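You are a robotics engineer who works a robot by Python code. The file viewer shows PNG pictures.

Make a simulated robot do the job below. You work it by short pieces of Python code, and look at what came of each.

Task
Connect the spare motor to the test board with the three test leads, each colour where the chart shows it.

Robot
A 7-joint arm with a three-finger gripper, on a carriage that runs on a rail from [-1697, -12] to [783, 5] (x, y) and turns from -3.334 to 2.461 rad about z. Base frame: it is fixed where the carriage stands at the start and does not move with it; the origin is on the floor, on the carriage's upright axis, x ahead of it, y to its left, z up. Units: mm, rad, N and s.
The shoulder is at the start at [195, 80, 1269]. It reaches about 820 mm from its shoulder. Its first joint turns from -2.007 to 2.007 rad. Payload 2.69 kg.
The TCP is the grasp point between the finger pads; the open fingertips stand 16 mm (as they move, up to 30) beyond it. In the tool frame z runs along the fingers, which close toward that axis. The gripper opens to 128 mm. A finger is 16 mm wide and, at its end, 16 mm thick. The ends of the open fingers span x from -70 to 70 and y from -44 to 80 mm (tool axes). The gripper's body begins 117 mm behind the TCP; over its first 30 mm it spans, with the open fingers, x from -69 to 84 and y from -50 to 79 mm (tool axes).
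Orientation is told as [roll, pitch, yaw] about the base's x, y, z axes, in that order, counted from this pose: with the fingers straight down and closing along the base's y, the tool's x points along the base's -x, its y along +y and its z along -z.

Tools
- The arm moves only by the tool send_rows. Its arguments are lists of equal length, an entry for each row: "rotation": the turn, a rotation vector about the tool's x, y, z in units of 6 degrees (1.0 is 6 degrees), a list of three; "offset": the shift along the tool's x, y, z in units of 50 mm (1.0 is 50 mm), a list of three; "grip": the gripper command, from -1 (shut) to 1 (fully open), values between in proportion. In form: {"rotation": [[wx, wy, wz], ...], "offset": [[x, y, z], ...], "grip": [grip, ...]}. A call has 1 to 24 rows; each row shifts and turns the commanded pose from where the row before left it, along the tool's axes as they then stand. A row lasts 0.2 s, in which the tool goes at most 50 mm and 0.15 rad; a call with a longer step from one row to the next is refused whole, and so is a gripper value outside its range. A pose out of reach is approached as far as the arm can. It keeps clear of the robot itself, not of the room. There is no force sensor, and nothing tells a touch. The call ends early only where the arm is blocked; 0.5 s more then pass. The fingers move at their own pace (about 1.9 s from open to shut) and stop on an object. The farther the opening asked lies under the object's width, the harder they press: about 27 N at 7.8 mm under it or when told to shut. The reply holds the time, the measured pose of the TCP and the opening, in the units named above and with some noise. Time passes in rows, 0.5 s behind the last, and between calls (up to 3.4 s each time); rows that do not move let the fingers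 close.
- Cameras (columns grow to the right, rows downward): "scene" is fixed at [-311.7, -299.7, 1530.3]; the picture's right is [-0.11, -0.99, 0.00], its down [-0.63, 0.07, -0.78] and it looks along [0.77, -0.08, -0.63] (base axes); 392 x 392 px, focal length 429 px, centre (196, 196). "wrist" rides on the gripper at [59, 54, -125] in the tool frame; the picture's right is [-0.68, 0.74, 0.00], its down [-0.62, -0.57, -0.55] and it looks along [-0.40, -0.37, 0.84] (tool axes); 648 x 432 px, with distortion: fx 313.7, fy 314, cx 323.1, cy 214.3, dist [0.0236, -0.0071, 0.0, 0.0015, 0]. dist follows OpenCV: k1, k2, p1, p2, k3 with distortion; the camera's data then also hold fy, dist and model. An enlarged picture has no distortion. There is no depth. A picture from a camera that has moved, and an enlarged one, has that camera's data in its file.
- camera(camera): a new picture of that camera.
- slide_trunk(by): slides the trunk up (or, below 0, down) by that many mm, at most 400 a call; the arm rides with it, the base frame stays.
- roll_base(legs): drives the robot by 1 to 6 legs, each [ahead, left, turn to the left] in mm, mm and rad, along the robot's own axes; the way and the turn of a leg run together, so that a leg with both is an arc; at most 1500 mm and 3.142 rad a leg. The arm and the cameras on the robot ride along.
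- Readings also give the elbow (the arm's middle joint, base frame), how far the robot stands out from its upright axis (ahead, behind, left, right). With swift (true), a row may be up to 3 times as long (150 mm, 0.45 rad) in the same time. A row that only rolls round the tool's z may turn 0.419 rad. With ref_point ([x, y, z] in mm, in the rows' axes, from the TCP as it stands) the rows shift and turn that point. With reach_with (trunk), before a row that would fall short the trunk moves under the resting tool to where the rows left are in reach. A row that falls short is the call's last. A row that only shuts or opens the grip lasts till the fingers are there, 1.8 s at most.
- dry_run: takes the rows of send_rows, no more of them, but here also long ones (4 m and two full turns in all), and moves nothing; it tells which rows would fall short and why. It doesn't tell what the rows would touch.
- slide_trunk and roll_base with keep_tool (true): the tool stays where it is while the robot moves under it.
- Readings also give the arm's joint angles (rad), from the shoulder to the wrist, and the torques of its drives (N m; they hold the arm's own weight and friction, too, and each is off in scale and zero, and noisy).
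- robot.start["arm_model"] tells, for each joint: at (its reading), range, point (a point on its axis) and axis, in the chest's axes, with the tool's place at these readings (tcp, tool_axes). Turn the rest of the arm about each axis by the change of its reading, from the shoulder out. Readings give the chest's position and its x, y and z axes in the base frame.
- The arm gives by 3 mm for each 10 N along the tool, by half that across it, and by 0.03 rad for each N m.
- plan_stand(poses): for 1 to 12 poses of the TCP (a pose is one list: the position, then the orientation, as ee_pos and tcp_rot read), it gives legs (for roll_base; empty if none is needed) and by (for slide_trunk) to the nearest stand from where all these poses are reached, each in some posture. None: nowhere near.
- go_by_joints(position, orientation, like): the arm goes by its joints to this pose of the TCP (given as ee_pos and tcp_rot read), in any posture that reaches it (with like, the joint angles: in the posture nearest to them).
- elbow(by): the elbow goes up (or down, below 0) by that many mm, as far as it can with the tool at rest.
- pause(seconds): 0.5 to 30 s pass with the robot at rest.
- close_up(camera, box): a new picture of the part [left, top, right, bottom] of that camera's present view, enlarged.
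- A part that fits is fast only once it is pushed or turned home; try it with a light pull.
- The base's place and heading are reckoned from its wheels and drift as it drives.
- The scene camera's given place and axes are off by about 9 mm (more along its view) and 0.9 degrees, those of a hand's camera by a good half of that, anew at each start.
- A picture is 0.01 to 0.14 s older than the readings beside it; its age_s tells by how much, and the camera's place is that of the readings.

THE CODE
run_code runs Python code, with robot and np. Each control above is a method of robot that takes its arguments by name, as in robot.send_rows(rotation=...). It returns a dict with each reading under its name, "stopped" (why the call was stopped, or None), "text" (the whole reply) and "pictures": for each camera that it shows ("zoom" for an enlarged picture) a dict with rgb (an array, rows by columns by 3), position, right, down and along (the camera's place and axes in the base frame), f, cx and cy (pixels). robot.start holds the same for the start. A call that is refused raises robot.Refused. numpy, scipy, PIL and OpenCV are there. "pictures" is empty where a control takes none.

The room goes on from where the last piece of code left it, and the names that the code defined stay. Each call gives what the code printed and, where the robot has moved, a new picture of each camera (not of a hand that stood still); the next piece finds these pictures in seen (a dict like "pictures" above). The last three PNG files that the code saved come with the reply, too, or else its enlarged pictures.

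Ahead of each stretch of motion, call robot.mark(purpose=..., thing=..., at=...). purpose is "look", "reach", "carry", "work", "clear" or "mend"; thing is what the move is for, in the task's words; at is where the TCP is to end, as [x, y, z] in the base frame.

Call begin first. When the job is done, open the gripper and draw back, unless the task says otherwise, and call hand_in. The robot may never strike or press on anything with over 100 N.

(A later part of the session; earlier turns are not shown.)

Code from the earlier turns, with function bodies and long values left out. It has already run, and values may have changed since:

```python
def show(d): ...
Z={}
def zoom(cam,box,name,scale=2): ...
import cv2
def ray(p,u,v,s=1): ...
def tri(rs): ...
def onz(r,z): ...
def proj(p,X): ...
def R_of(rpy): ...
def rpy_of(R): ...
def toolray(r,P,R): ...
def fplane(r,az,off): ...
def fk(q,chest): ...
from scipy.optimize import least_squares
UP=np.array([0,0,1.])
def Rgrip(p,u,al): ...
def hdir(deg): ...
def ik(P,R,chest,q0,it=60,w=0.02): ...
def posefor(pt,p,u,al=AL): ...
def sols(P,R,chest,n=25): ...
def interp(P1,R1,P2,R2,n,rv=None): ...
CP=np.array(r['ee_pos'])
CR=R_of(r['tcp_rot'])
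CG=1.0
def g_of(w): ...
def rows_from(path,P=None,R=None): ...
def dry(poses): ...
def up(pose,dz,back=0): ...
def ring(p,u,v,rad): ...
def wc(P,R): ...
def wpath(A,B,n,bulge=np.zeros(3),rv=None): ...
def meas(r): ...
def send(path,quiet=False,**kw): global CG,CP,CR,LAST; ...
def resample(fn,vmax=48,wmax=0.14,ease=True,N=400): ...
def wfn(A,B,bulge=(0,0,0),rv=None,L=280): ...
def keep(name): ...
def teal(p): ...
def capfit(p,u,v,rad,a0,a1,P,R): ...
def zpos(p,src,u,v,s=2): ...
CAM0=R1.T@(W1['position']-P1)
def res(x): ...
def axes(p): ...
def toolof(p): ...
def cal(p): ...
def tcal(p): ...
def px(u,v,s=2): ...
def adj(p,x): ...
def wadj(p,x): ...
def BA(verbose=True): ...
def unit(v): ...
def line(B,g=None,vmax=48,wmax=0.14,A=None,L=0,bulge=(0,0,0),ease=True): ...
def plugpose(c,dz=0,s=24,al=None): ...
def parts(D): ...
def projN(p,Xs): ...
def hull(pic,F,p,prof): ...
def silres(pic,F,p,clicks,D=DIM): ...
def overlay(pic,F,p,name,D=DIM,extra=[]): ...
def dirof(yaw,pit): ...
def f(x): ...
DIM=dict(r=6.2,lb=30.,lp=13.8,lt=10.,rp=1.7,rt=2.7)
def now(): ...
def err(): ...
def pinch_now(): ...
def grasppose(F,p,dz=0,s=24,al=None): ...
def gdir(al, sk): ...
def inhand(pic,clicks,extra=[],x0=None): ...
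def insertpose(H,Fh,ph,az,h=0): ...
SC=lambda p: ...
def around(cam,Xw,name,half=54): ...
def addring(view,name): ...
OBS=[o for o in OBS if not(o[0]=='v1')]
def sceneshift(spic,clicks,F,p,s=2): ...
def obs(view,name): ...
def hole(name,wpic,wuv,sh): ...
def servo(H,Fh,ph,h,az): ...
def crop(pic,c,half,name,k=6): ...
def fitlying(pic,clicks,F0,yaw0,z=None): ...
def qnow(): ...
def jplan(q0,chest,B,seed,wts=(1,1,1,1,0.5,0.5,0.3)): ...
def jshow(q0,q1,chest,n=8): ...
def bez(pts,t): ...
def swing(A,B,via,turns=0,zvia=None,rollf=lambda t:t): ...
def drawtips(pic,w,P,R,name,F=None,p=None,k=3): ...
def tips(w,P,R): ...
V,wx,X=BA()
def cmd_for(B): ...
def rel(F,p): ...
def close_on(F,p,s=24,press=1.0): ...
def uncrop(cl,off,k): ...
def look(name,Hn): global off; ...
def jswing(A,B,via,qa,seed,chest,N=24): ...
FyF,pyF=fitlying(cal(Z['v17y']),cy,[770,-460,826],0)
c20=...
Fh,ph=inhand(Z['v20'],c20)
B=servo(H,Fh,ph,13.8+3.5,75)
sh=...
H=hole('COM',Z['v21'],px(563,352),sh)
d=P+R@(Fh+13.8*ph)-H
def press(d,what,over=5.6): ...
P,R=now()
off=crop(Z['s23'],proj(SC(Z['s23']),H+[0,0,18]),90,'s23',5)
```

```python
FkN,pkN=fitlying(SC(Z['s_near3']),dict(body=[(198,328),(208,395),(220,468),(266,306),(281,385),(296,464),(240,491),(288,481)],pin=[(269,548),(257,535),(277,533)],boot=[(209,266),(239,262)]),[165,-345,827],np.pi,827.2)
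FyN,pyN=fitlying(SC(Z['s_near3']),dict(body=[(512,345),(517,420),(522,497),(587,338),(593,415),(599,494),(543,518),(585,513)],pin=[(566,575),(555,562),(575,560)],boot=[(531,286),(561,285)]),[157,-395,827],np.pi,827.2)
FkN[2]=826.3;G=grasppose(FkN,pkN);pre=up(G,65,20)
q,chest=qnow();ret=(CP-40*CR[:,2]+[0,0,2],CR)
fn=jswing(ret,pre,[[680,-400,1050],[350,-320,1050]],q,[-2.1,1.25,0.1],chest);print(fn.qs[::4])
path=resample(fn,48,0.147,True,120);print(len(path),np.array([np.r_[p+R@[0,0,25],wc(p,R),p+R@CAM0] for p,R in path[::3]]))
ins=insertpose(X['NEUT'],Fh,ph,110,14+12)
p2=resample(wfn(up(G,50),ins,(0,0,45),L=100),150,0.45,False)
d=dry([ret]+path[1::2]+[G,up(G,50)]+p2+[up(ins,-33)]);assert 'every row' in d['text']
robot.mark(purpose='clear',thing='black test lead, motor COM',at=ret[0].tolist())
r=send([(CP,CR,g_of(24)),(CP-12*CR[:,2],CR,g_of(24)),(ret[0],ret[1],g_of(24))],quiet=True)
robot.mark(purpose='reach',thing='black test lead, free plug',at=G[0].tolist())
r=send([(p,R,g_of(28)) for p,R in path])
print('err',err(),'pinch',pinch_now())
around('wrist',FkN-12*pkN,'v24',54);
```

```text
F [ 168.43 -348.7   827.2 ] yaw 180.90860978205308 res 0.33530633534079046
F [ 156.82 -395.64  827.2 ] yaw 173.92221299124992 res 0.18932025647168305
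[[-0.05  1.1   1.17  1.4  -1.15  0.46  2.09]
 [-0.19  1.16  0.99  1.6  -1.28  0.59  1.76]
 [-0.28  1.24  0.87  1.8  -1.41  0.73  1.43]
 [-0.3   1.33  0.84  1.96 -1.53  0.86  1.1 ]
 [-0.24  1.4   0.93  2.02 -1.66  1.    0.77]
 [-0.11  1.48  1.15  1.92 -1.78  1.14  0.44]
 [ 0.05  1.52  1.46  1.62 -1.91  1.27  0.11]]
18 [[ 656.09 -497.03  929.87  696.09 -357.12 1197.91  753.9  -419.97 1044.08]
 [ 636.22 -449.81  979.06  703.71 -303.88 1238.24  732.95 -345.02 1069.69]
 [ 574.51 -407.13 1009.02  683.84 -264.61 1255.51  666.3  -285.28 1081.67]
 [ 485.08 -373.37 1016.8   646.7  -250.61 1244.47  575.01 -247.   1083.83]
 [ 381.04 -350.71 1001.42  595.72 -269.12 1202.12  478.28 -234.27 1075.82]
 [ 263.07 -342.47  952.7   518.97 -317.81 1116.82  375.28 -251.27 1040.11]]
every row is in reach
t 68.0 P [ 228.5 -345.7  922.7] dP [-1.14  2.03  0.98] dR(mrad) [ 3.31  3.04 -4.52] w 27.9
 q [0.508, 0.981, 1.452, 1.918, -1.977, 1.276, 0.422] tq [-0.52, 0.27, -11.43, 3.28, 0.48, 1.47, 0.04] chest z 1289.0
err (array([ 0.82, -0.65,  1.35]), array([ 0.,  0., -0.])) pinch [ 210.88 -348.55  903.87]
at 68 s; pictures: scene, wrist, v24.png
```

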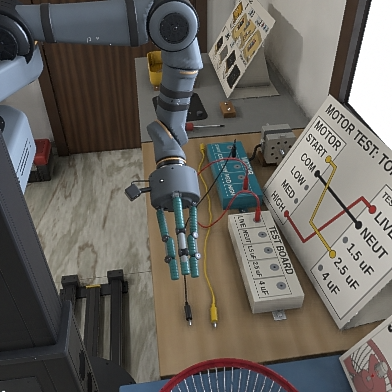

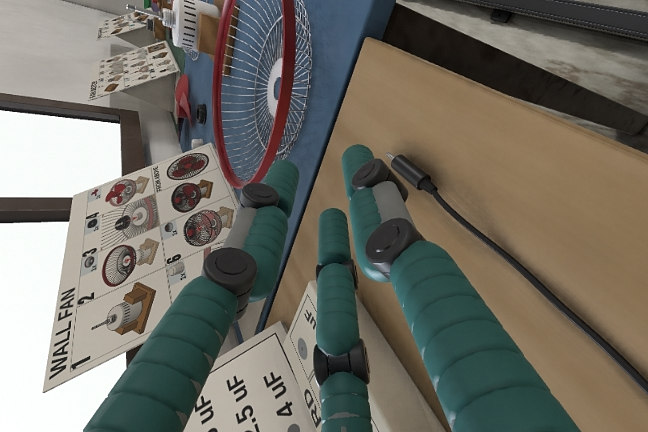

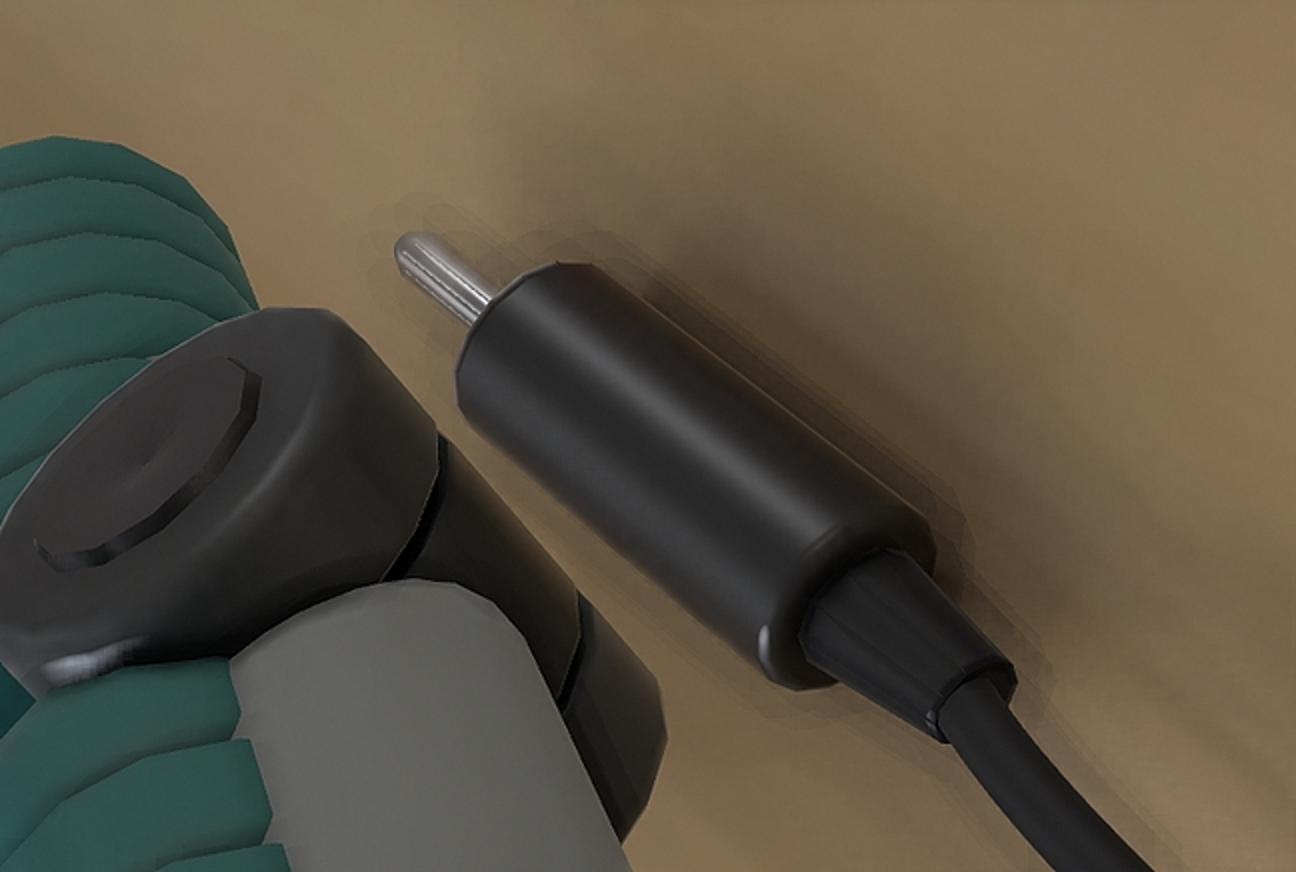

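```python
c24=dict(body=[(590,264),(557,262),(523,275),(492,300),(468,335),(455,372),(458,405),(470,423),(620,555),(770,680),(796,690),(760,388),(926,520),(936,548)],pin=[(393,252),(399,238),(413,231),(432,236),(402,273),(465,322),(490,288)],boot=[(1011,662),(1017,682),(945,743),(885,710),(970,616)])
F24,p24=fitlying(cal(Z['v24']),c24,FkN,np.pi)
s=least_squares(lambda x:silres(cal(Z['v24']),x[:3],dirof(*x[3:5]),c24,DIM),np.r_[F24,np.pi,0],x_scale='jac');print(s.x[:3],np.degrees(s.x[3:]))
B=cmd_for(grasppose(F24,p24,5.0))
r=send(line(B,g=g_of(26),vmax=28))
print('err',err(),'pinch',pinch_now());rel(F24,p24)
zoom('wrist',[270,135,378,207],'v25');overlay(cal(Z['v25']),F24,p24,'v25',DIM)
```

```text
F [ 168.63 -348.9   825.86] yaw 180.98210538012214 res 0.5567652239567822
[ 167.82 -349.27  825.01] [180.68   0.75]
t 69.3 P [ 210.8 -346.5  851. ] dP [-0.6   1.15  0.49] dR(mrad) [ 0.89  4.38 -2.74] w 25.5
 q [0.579, 0.949, 1.702, 1.677, -2.026, 1.29, 0.429] tq [-0.39, 0.1, -11.23, 2.9, 0.46, 1.49, 0.03] chest z 1289.0
err (array([2.03, 1.2 , 1.44]), array([ 0.  ,  0.  , -0.01])) pinch [ 193.79 -346.59  832.78]
plug rear point - pinch: along 1.20 side 1.88 up -6.93
at 69 s; pictures: scene, wrist, v25.png
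```

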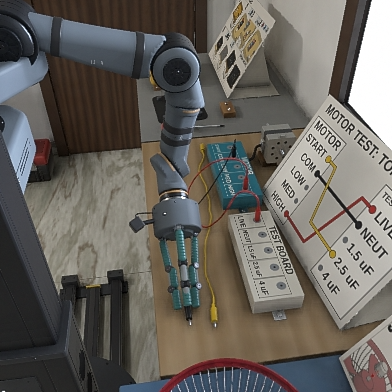

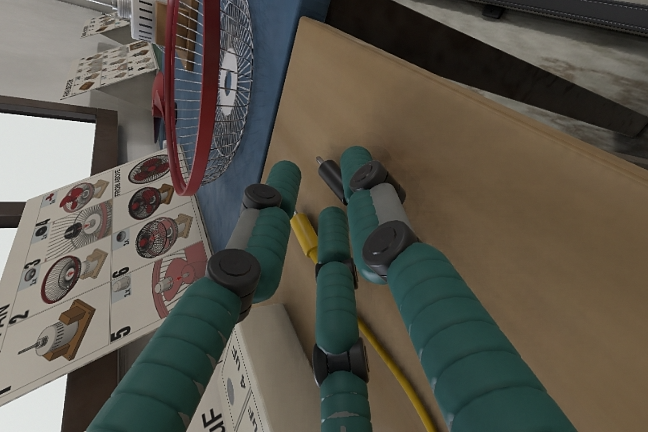

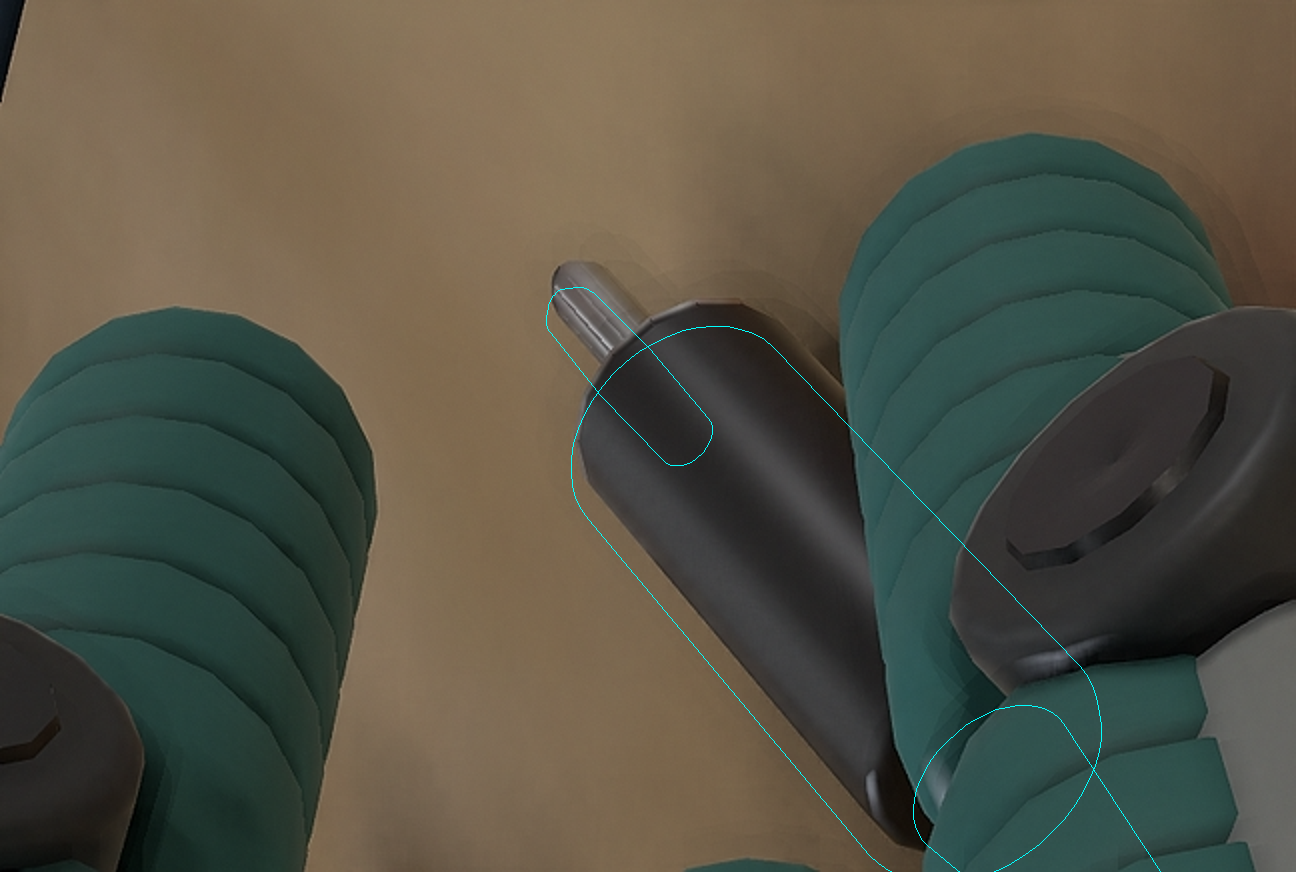

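```python
c25=dict(body=[(742,300),(697,301),(651,318),(611,352),(585,397),(579,441),(589,480),(730,648),(872,820),(900,846),(777,321),(840,387)],pin=[(551,286),(556,269),(571,261),(596,262),(555,302),(597,355),(640,308)])
Fa,pa=fitlying(cal(Z['v25']),c25,F24,np.pi);rel(Fa,pa)
Fb,pb=fitlying(cal(Z['v25']),c25,F24,np.pi,826.2);rel(Fb,pb)
w=close_on((Fa+Fb)/2,pa,s=23.8)
ins=insertpose(X['NEUT'],Fh,ph,110,14+12)
if 15<w<18:
    robot.mark(purpose='carry',thing='black test lead, plug to test board NEUT',at=(ins[0]-[0,0,26]).tolist())
    r=send(line((CP+[8,-3,50],CR),vmax=22))
zoom('wrist',[270,135,378,207],'v26');overlay(tcal(Z['v26']),Fh,ph,'v26',DIM)
```

```text
F [ 166.94 -348.19  824.96] yaw 180.63523936234108 res 0.175048698001302
plug rear point - pinch: along 2.87 side 1.31 up -7.83
F [ 168.76 -347.28  826.2 ] yaw 180.9237039093244 res 0.22052919627300063
plug rear point - pinch: along 1.04 side 0.28 up -6.58
t 70.7 P [ 210.6 -347.8  847.3] dP [1.35 0.73 2.6 ] dR(mrad) [ 1.25  5.51 -1.97] w 15.8
 q [0.588, 0.942, 1.719, 1.656, -2.028, 1.292, 0.424] tq [0.35, 0.55, -10.04, 2.77, -0.06, 0.47, -0.02] chest z 1289.5
pinch-axis [ 0.25 -0.29  2.63]
t 71.9 P [ 218.2 -350.2  896.3] dP [0.95 1.33 1.6 ] dR(mrad) [ 3.43 -0.2   0.14] w 15.8
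 q [0.545, 0.974, 1.543, 1.836, -2.018, 1.281, 0.431] tq [0.33, -0.62, -11.07, 2.93, 0.7, 1.66, -0.04] chest z 1289.5
at 72 s; pictures: scene, wrist, v26.png
```

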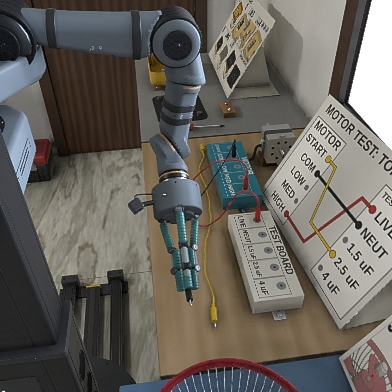

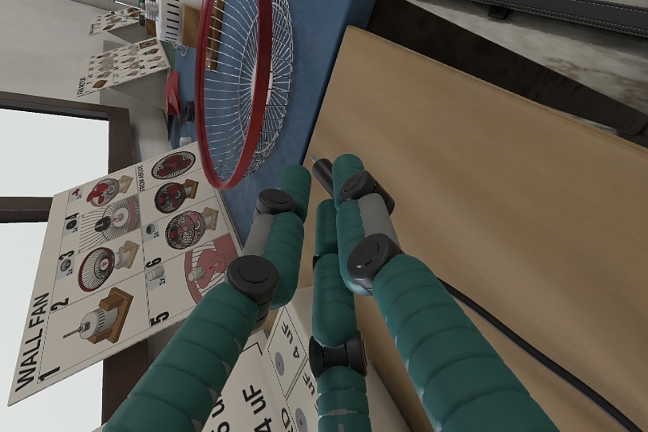

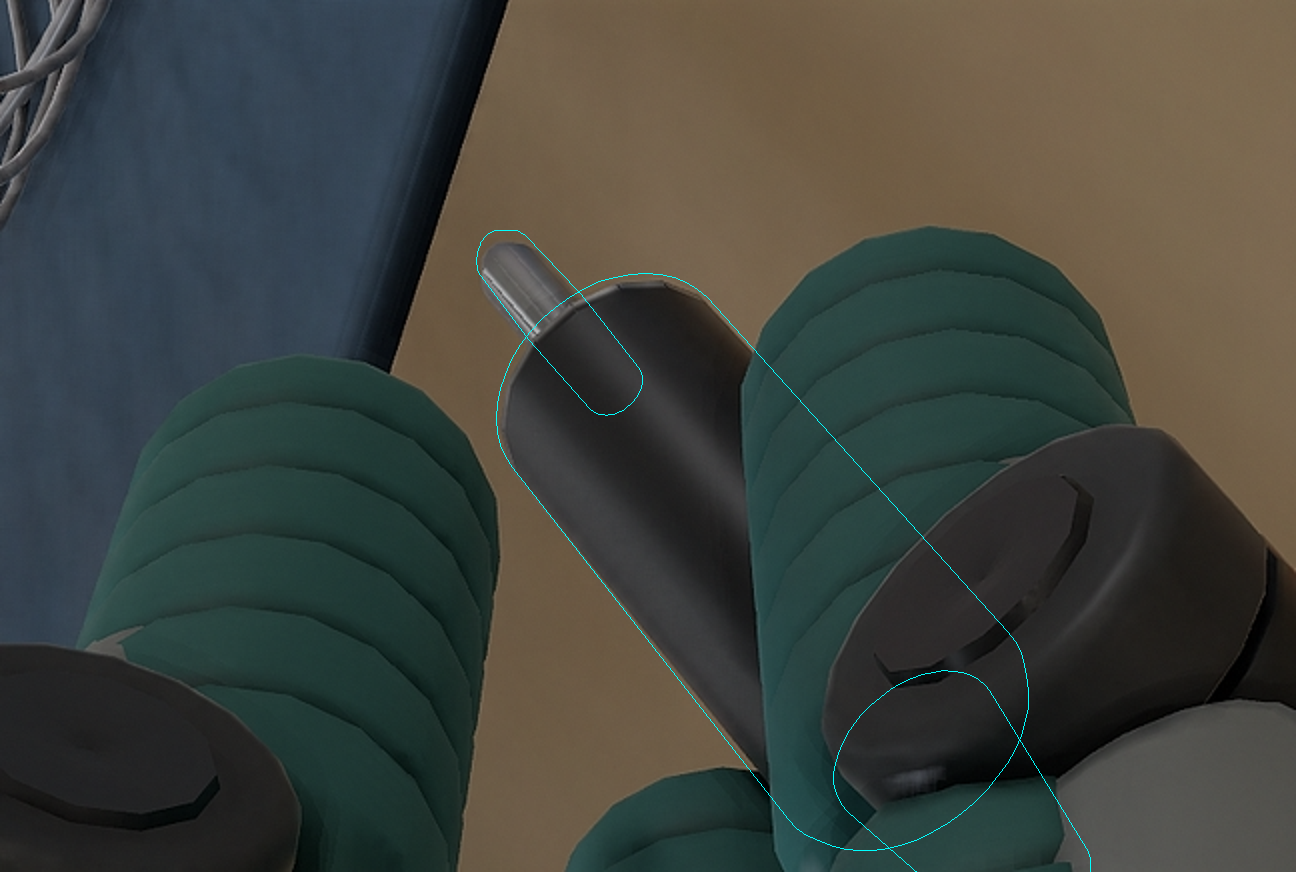

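```python
c26=dict(body=[(664,281),(697,291),(618,283),(574,303),(536,337),(511,380),(503,423),(513,462),(630,610),(752,763),(748,346)],pin=[(482,273),(486,255),(502,243),(526,244),(485,288),(525,333),(572,294)])
Fh,ph=inhand(Z['v26'],c26)
ins=insertpose(X['NEUT'],Fh,ph,115,14+10)
path=line(ins,L=100,bulge=(0,0,55))
print(len(path),np.array([p+R@(Fh+14*ph) for p,R,g in path])[::2])
d=dry([(p,R) for p,R,g in path]+[up(ins,-32)])
if 'every row' in d['text']:
    r=send(path);print('err',err());look('27',X['NEUT']+[0,0,4])
```

```text
a,u,s [ 0.07 -2.54 25.64] lean,skew [27.59  0.05] sd [0.19 0.24 0.39] [0.23 0.19] max res 1.819626637333397
15 [[ 161.78 -354.56  875.84]
 [ 180.63 -365.69  884.49]
 [ 204.95 -382.7   887.95]
 [ 233.07 -405.62  887.87]
 [ 263.03 -434.05  885.52]
 [ 292.76 -467.2   881.71]
 [ 320.19 -503.96  876.71]
 [ 338.1  -533.07  872.02]]
every row is in reach
t 75.3 P [ 330.6 -513.3  931.6] dP [1.56 0.13 0.24] dR(mrad) [-1.06 -1.33  2.62] w 15.8
 q [0.67, 1.403, 1.045, 1.915, -1.169, -0.463, 1.025] tq [-0.4, -0.14, -12.82, 0.57, 0.33, -0.57, 0.0] chest z 1289.5
err (array([ 1.29, -1.8 ,  1.04]), array([0., 0., 0.]))
at 75 s; pictures: scene, wrist, v27.png, s27.png
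```

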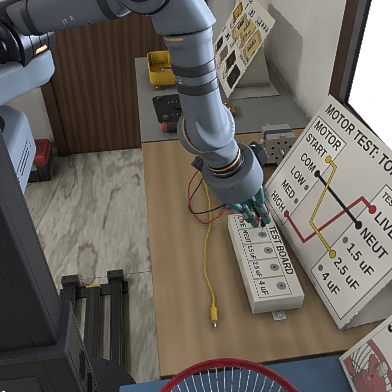

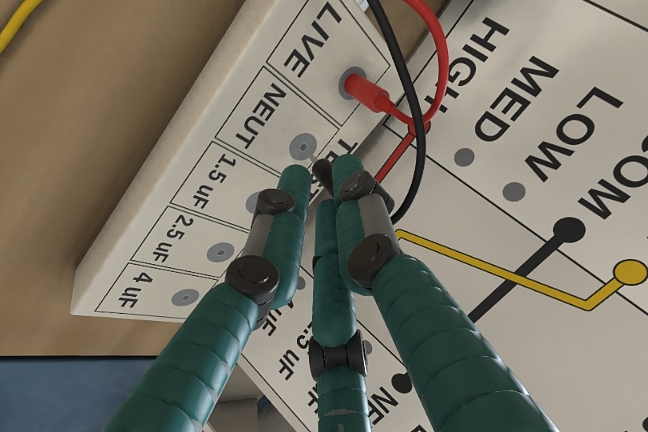

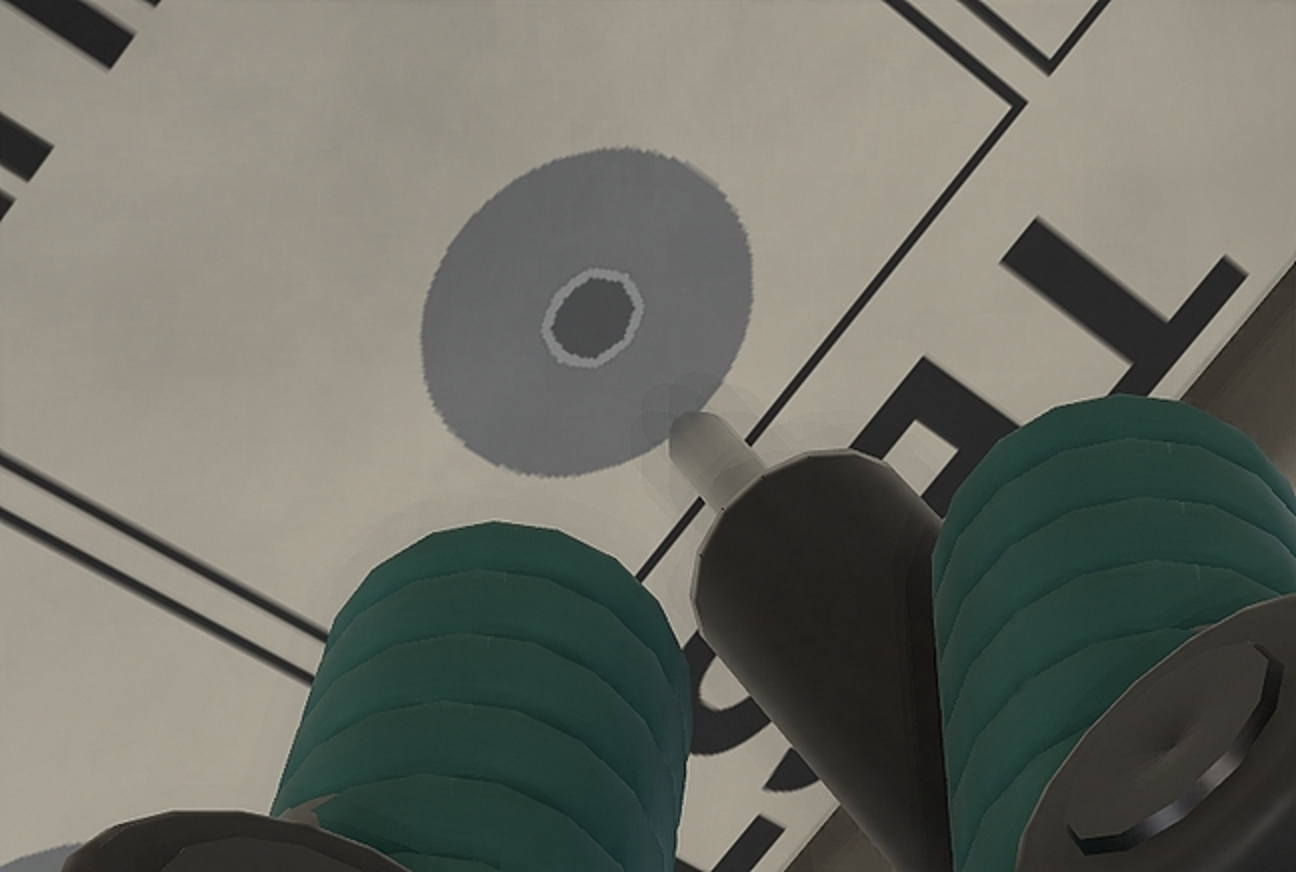

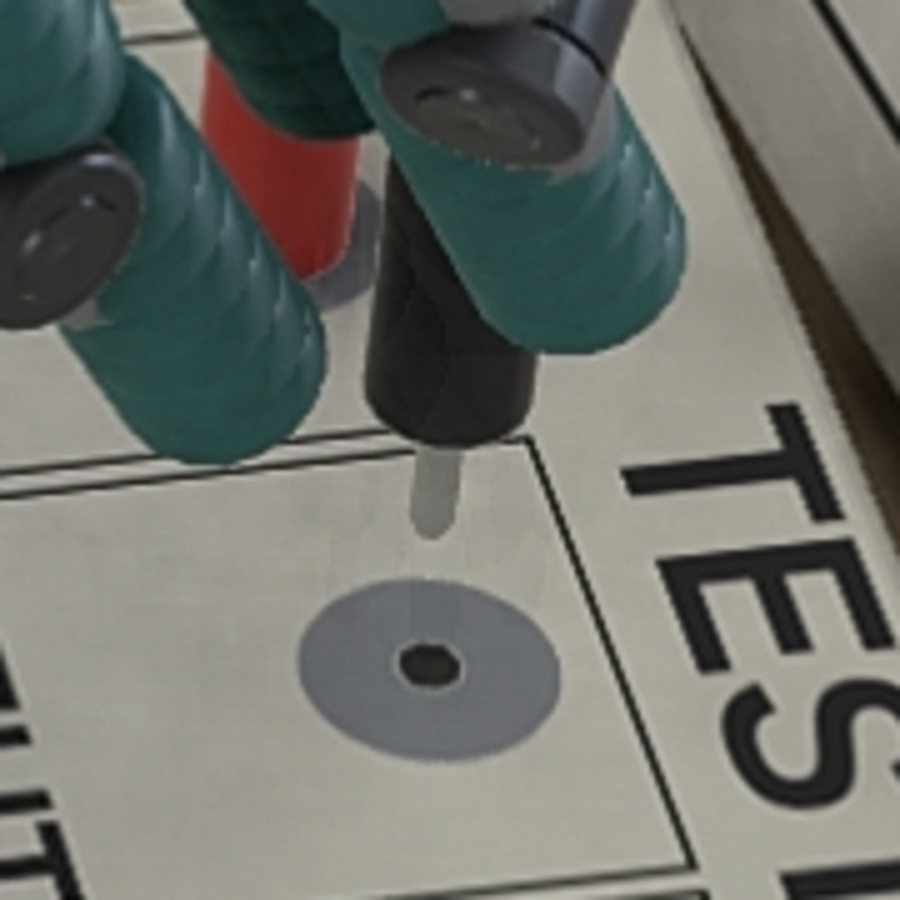

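```python
c27=dict(body=[(849,449),(885,459),(807,452),(763,472),(725,507),(699,550),(690,595),(698,634),(800,767),(885,866),(938,514)],pin=[(669,441),(673,423),(689,411),(712,413),(671,456),(712,504),(760,460)])
Fh,ph=inhand(Z['v27'],c27)
P,R=now()
sh=sceneshift(Z['s27'],uncrop(dict(body=[(364,385),(374,280),(387,170),(533,395),(537,360),(450,449),(390,429),(505,437)],pin=[(411,510),(458,505),(432,541)]),off,5),P+R@Fh,R@ph)
H=hole('NEUT',Z['v27'],px(592,318),sh);print('tip-H',P+R@(Fh+13.8*ph)-H,R@ph)
OBS.append(('v27',Z['v27'],'NEUT',px(592,318)));addring('v27','4');addring('v27','2.5')
B=servo(H,Fh,ph,13.8+3.5,115);print(B[0]-CP)
r=send(line(B,vmax=6))
P,R=now();print('tip-H',P+R@(Fh+13.8*ph)-H,R@ph)
look('28',H);overlay(tcal(Z['v28']),Fh,ph,'v28',DIM,[Fh+(13.8+k)*ph for k in (0,3,6)])
```

```text
a,u,s [-0.14 -1.81 24.64] lean,skew [27.83 -0.23] sd [0.19 0.25 0.38] [0.23 0.19] max res 2.0579654257595292
scene shift [-1.5  -0.41] res 0.2861122990665756
hole [ 339.05 -535.11  860.08] [0.16, 0.16]
tip-H [ 0.36  1.22 14.17] [ 0.    0.01 -1.  ]
4 [337.39 203.47] (97.2, 171.8, 68, 0.16) rad 91.83195828787431
2.5 [339.43 202.94] (113.6, 172.4, 66, 0.12) rad 91.81031967002217
[ -0.36  -0.95 -10.76]
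t 76.1 P [ 329.9 -514.5  921.4] dP [ 1.22 -0.12  0.8 ] dR(mrad) [-2.62  0.08 -5.24] w 15.8
 q [0.644, 1.435, 1.086, 1.885, -1.138, -0.473, 0.99] tq [-0.2, -0.63, -13.56, 0.67, 0.25, -0.42, 0.03] chest z 1289.6
tip-H [-0.71  1.42  4.47] [ 0. -0. -1.]
at 76 s; pictures: scene, wrist, s28.png, v28.png
```

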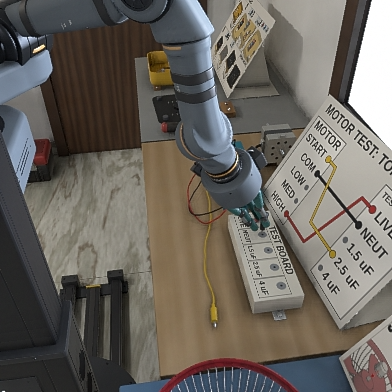

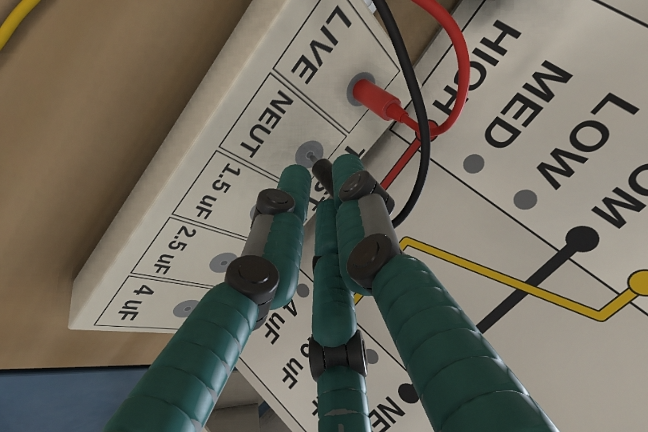

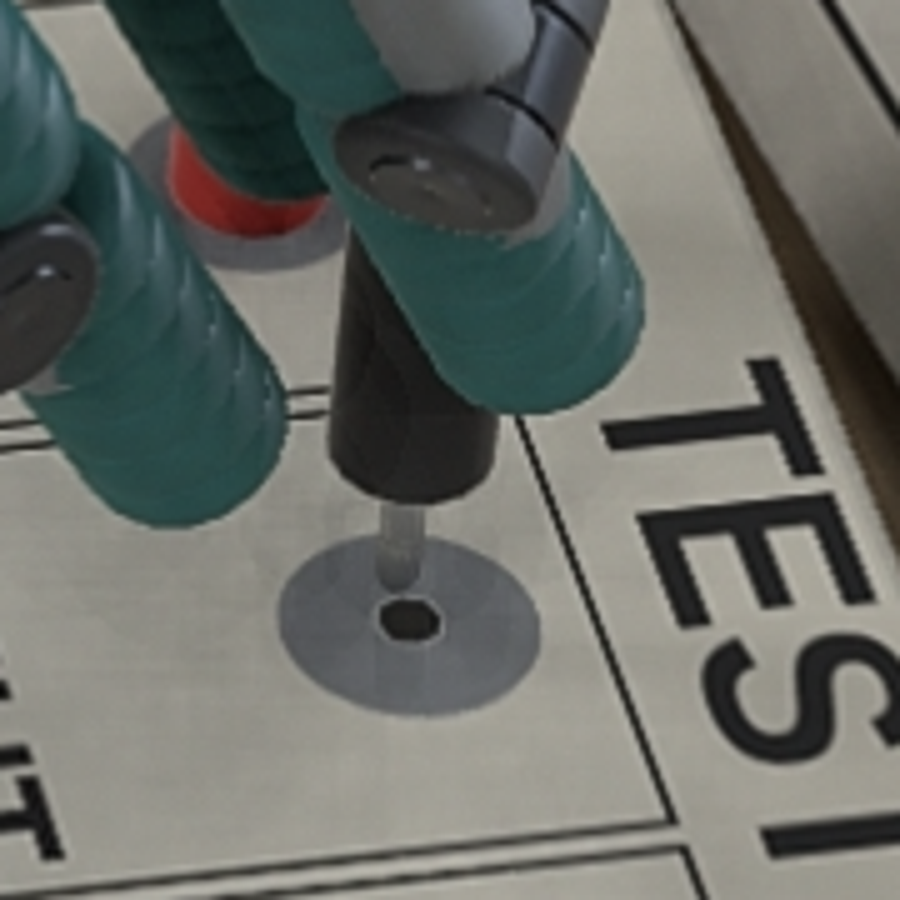

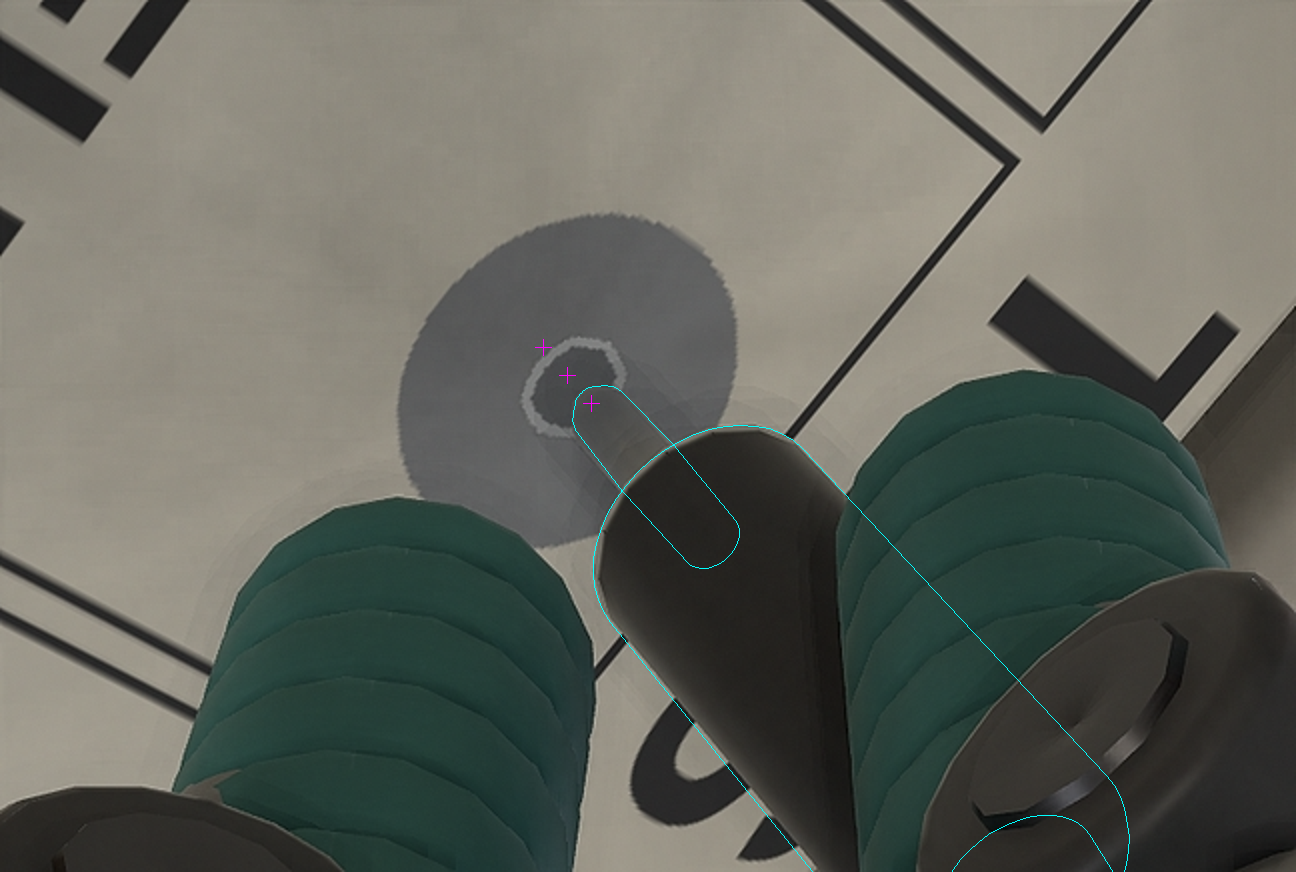

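```python
P,R=now()
sh=sceneshift(Z['s28'],uncrop(dict(body=[(327,442),(337,335),(349,235),(495,452),(499,420),(412,506),(353,487),(468,494)],pin=[(378,565),(423,560),(398,594)]),off,5),P+R@Fh,R@ph)
H=hole('NEUT',Z['v28'],px(574,387),sh);d=P+R@(Fh+13.8*ph)-H;print('tip-H',d,R@ph)
press(d*[1.15,1.15,1],'black test lead, press into test board NEUT')
look('29',H);overlay(tcal(Z['v29']),Fh,ph,'v29',DIM)
```

```text
scene shift [-1.83 -0.75] res 0.21475782689912334
hole [ 337.85 -535.01  860.7 ] [0.13, 0.13]
tip-H [0.48 1.32 3.85] [ 0. -0. -1.]
t 77.8 P [ 328.8 -514.5  903.6] dP [0.67 1.4  6.25] dR(mrad) [-7.08 -2.99 -3.61] w 15.8
 q [0.628, 1.456, 1.14, 1.833, -1.133, -0.483, 0.983] tq [0.04, 0.35, -9.56, 0.89, 0.52, 0.64, -0.01] chest z 1286.7
face-H [-0.71 -0.08  0.17] [ 0.   -0.01 -1.  ] err (array([-0.14,  0.12,  7.6 ]), array([-0.01, -0.  , -0.  ]))
at 78 s; pictures: scene, wrist, s29.png, v29.png
```

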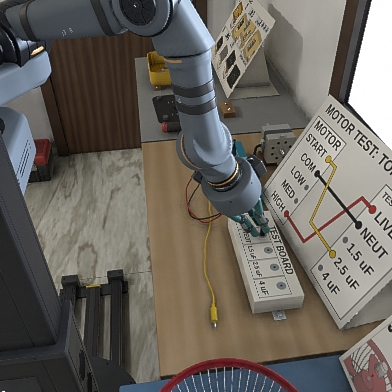

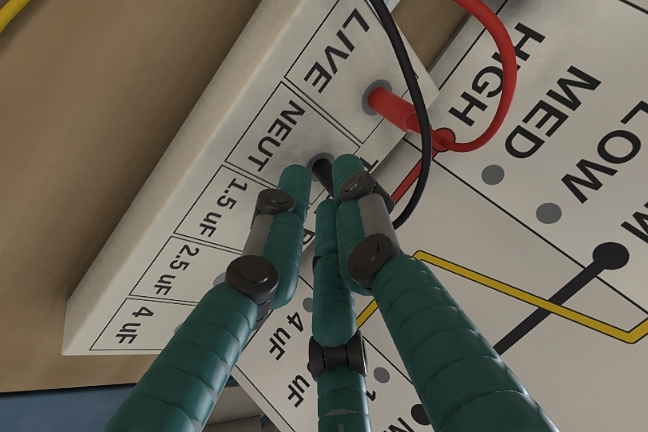

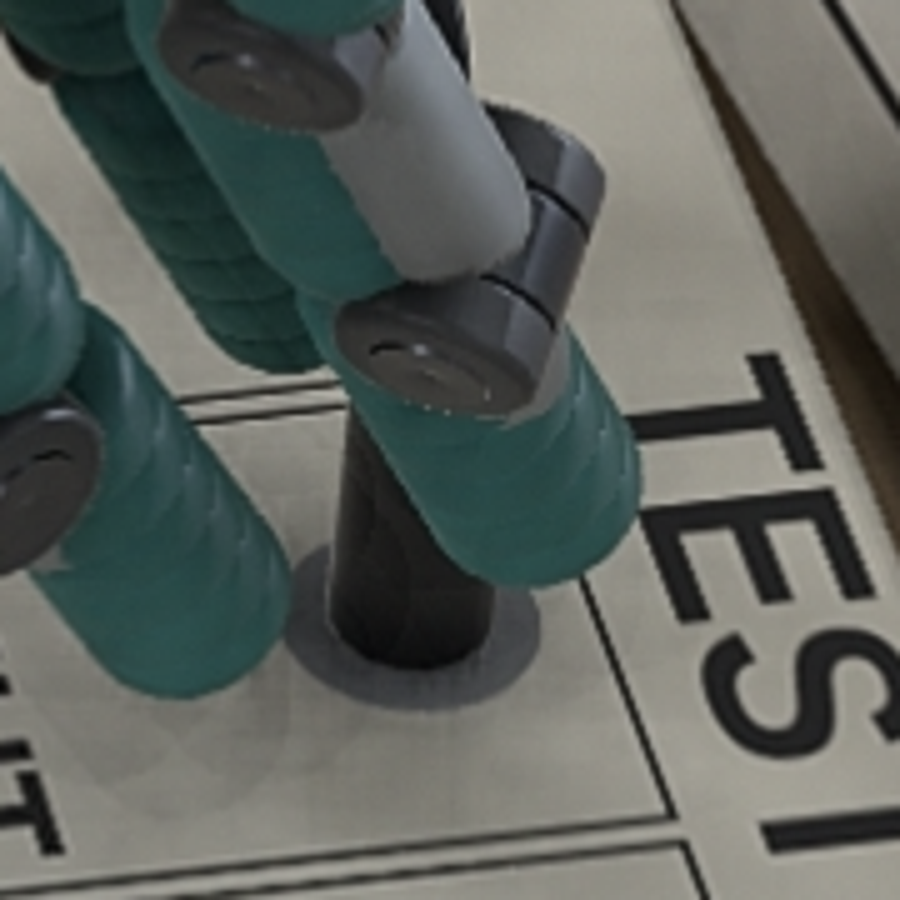

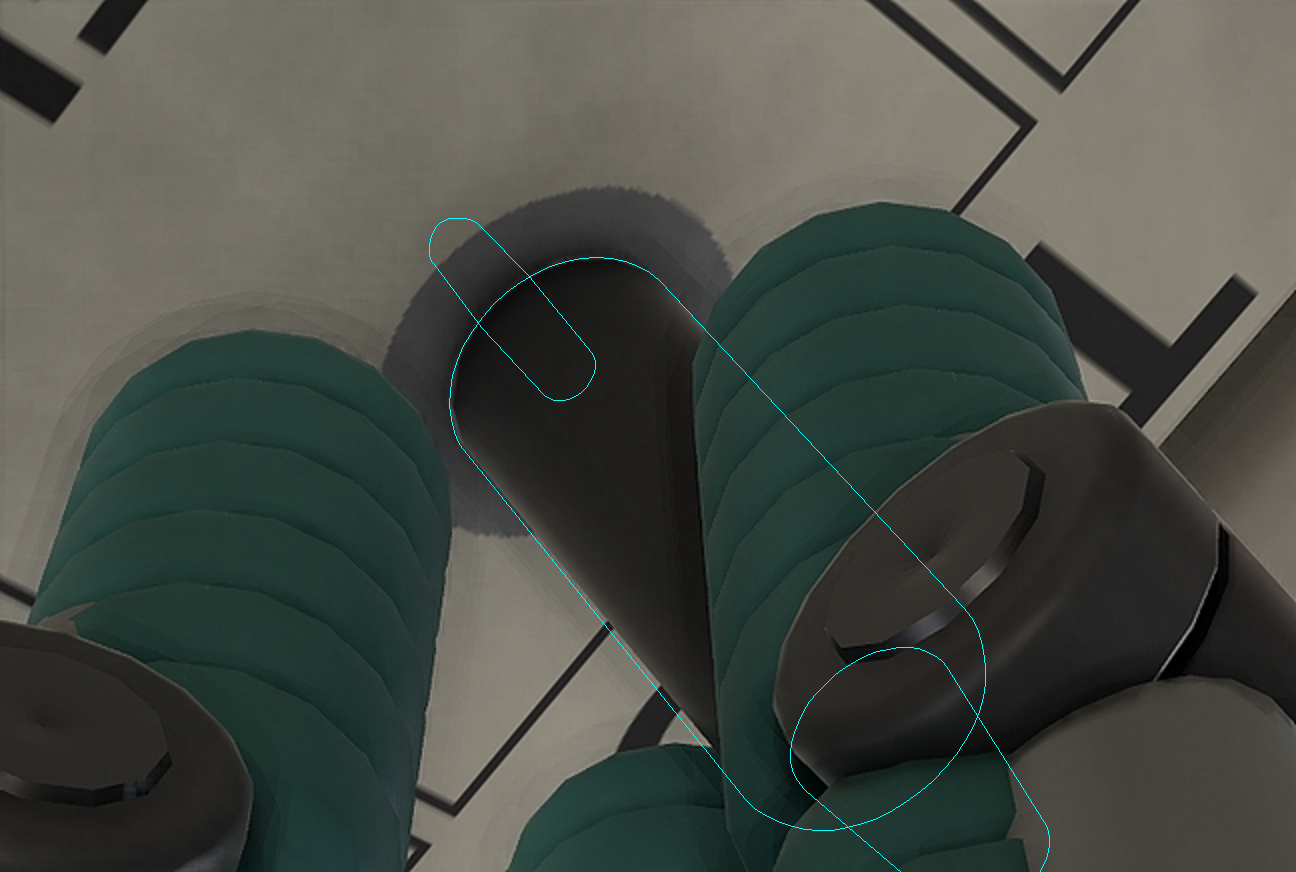

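```python
def gap(name,pic):
    o=obs('scene',name);q=SC(pic);Hc=onz(ray(SC(o[1]),*o[3]),862.0)
    az0=np.degrees(np.arctan2(*(q['position']-Hc)[[1,0]]));im=pic['rgb'].astype(np.float32);g=[]
    for a in np.arange(-35,36,7):
        hs=np.linspace(4,-3,141);U=projN(q,Hc+6.2*hdir(az0+a)+np.outer(hs,UP))
        c=cv2.remap(im,np.float32(U[:,0])[None],np.float32(U[:,1])[None],cv2.INTER_CUBIC)[0]
        c0,c1=c[:30].mean(0),c[-30:].mean(0);s=(c-c0)@(c1-c0)/((c1-c0)@(c1-c0));g.append(hs[np.argmax(s>0.5)])
    return round(float(np.median(g)),2),round(float(np.std(g)),2)
for n,k in [('HIGH','s8'),('HIGH','s17'),('LIVE','s15'),('LIVE','s16'),('LIVE','s17'),('COM','s22'),('COM','s23'),('NEUT','s29')]: print(n,k,gap(n,Z[k]))
```

```text
HIGH s8 (0.15, 0.08)
HIGH s17 (-0.95, 0.39)
LIVE s15 (0.3, 0.08)
LIVE s16 (0.3, 0.09)
LIVE s17 (0.4, 0.08)
COM s22 (-0.95, 0.41)
COM s23 (-0.9, 0.43)
NEUT s29 (0.7, 0.07)
at 78 s; pictures: none, as the robot has not moved
```

```python
def gap(name,pic,lo=-1.8):
    o=obs('scene',name);q=SC(pic);Hc=onz(ray(SC(o[1]),*o[3]),862.0)
    az0=np.degrees(np.arctan2(*(q['position']-Hc)[[1,0]]));im=pic['rgb'].astype(np.float32);g=[]
    for a in np.arange(-35,36,7):
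        hs=np.linspace(3.5,lo,121);U=projN(q,Hc+6.2*hdir(az0+a)+np.outer(hs,UP))
        c=cv2.remap(im,np.float32(U[:,0])[None],np.float32(U[:,1])[None],cv2.INTER_CUBIC)[0]
        c0,c1=c[:20].mean(0),c[-20:].mean(0);s=(c-c0)@(c1-c0)/((c1-c0)@(c1-c0));g.append(hs[np.argmax(s>0.5)])
    return round(float(np.median(g)),2),round(float(np.std(g)),2)
r=send([(CP-[0,0,1],CR,CG),(CP-[0,0,2],CR,CG)])
around('scene',H+[0,0,20],'s30');off=crop(Z['s30'],proj(SC(Z['s30']),H+[0,0,18]),90,'s30',5)
for n,k in [('HIGH','s8'),('HIGH','s17'),('LIVE','s15'),('LIVE','s17'),('COM','s22'),('COM','s23'),('NEUT','s29'),('NEUT','s30')]: print(n,k,gap(n,Z[k]))
```

```text
t 78.4 P [ 328.6 -514.4  903.4] dP [0.47 1.5  8.05] dR(mrad) [-14.64  -6.55   0.47] w 15.8
 q [0.625, 1.463, 1.145, 1.829, -1.127, -0.49, 0.976] tq [0.44, 0.36, -7.49, 1.03, 0.58, 1.25, 0.02] chest z 1285.4
HIGH s8 (0.19, 0.07)
HIGH s17 (0.01, 0.38)
LIVE s15 (0.32, 0.06)
LIVE s17 (0.45, 0.06)
COM s22 (-0.43, 0.53)
COM s23 (-0.7, 0.56)
NEUT s29 (0.76, 0.08)
NEUT s30 (0.36, 0.08)
at 78 s; pictures: scene, wrist, s30.png
```

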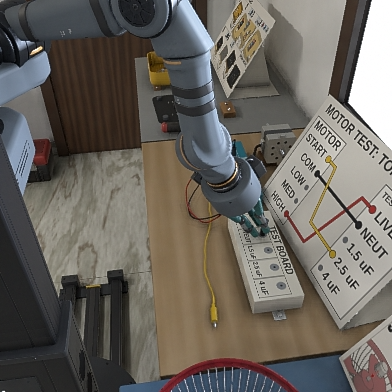

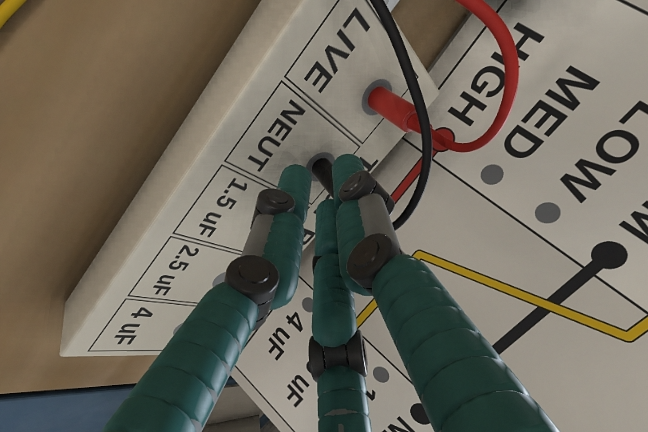

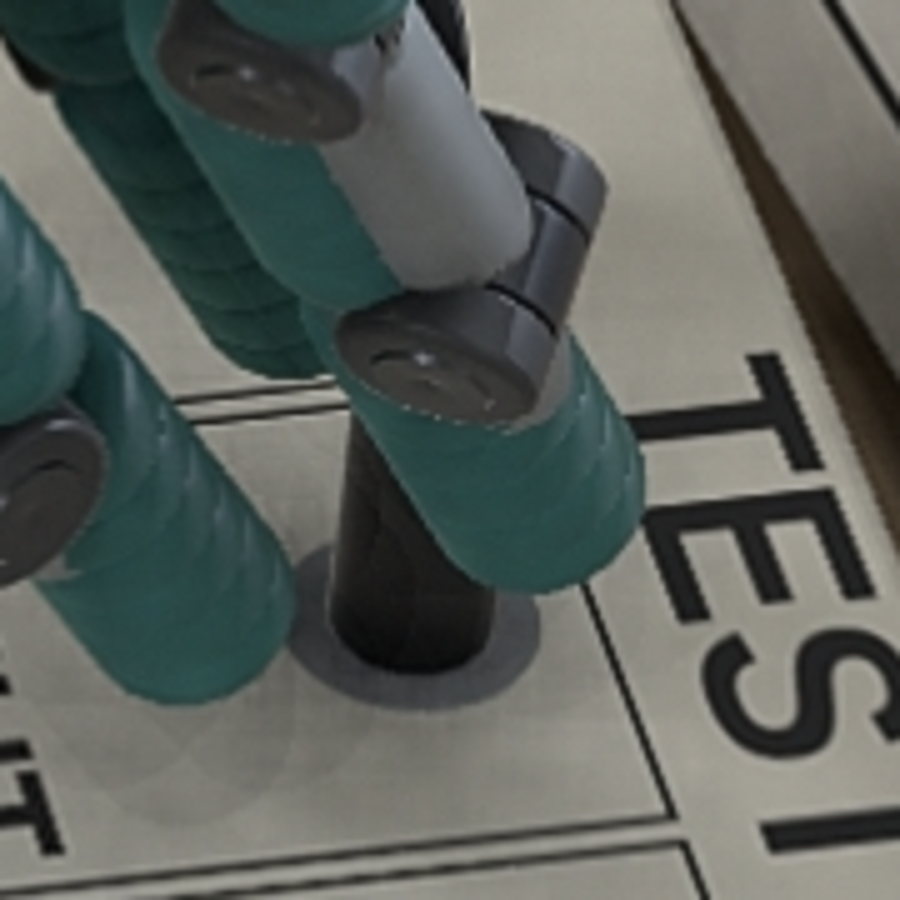

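```python
robot.mark(purpose='work',thing='black test lead, light pull at test board NEUT',at=(CP+[0,0,9.7]).tolist())
r=send(line((CP+[0,0,9.7],CR),vmax=5))
around('scene',H+[0,0,20],'s31');print('gap',gap('NEUT',Z['s31']))
FyF[2]=826.5
def steep(F,p,dz=0): return posefor(np.array(F)-9*p+UP*(0.3+dz),p,UP,70)
GS=steep(FyF,pyF);preS=up(GS,12,40)
F2=np.array([770,-428,826.5]);p2d=hdir(-25);GS2=steep(F2,p2d);G2=grasppose(F2,p2d)
q,chest=qnow();ret=(CP-40*CR[:,2]+[0,0,2],CR)
for seed in ([1.0,0.6,0],):
    fn=jswing(ret,preS,[[290,-430,1050],[720,-380,1060]],q,seed,chest);print(fn.qs[::4])
    path=resample(fn,48,0.147,True,120);print(len(path),np.array([np.r_[p+R@[0,0,25],wc(p,R),p+R@CAM0] for p,R in path[::2]]))
    ins=insertpose(X['START'],Fh,ph,75,14+10)
    p2=resample(wfn(up(G2,50),ins,(0,0,55),L=100),150,0.45,False)
    d=dry([ret]+path[1::2]+[GS,GS2,G2,up(G2,50)]+p2+[up(ins,-33)])
```

```text
t 79.2 P [ 329.8 -515.1  904.2] dP [ 1.67  0.8  -0.85] dR(mrad) [ 5.18 -1.92 -3.84] w 15.8
 q [0.648, 1.431, 1.129, 1.845, -1.147, -0.471, 0.995] tq [0.65, -0.03, -15.77, -0.16, 0.58, -1.05, 0.04] chest z 1285.4
gap (0.5, 0.15)
[[ 0.64  1.49  1.    1.95 -1.25 -0.47  1.05]
 [ 0.59  1.42  0.73  2.23 -0.9  -0.33  1.17]
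 [ 0.51  1.25  0.54  2.37 -0.55 -0.18  1.29]
 [ 0.45  0.98  0.5   2.36 -0.2  -0.04  1.41]
 [ 0.47  0.68  0.61  2.18  0.14  0.11  1.54]
 [ 0.57  0.45  0.84  1.89  0.49  0.25  1.66]
 [ 0.72  0.3   1.17  1.54  0.84  0.4   1.78]]
18 [[ 323.51 -504.18  928.98  269.94 -375.13 1200.09  360.88 -392.91 1050.52]
 [ 331.93 -481.38  963.26  303.23 -356.88 1240.21  392.39 -390.63 1092.33]
 [ 377.51 -454.8   996.9   367.35 -340.62 1279.54  452.51 -389.75 1133.62]
 [ 462.83 -432.17 1016.07  453.42 -330.46 1303.46  538.2  -390.46 1161.43]
 [ 554.11 -420.99 1013.99  531.49 -334.75 1305.67  619.49 -401.12 1168.53]
 [ 638.87 -420.26  993.69  597.48 -355.39 1288.82  686.46 -428.18 1155.62]
 [ 696.07 -427.63  963.98  636.04 -383.32 1259.71  721.36 -462.   1127.47]
 [ 731.81 -439.92  929.21  652.81 -412.98 1222.57  731.31 -495.84 1088.66]
 [ 750.61 -455.88  890.59  651.96 -441.84 1178.85  721.81 -526.53 1041.35]]
every row is in reach
at 79 s; pictures: scene, wrist, s31.png
```

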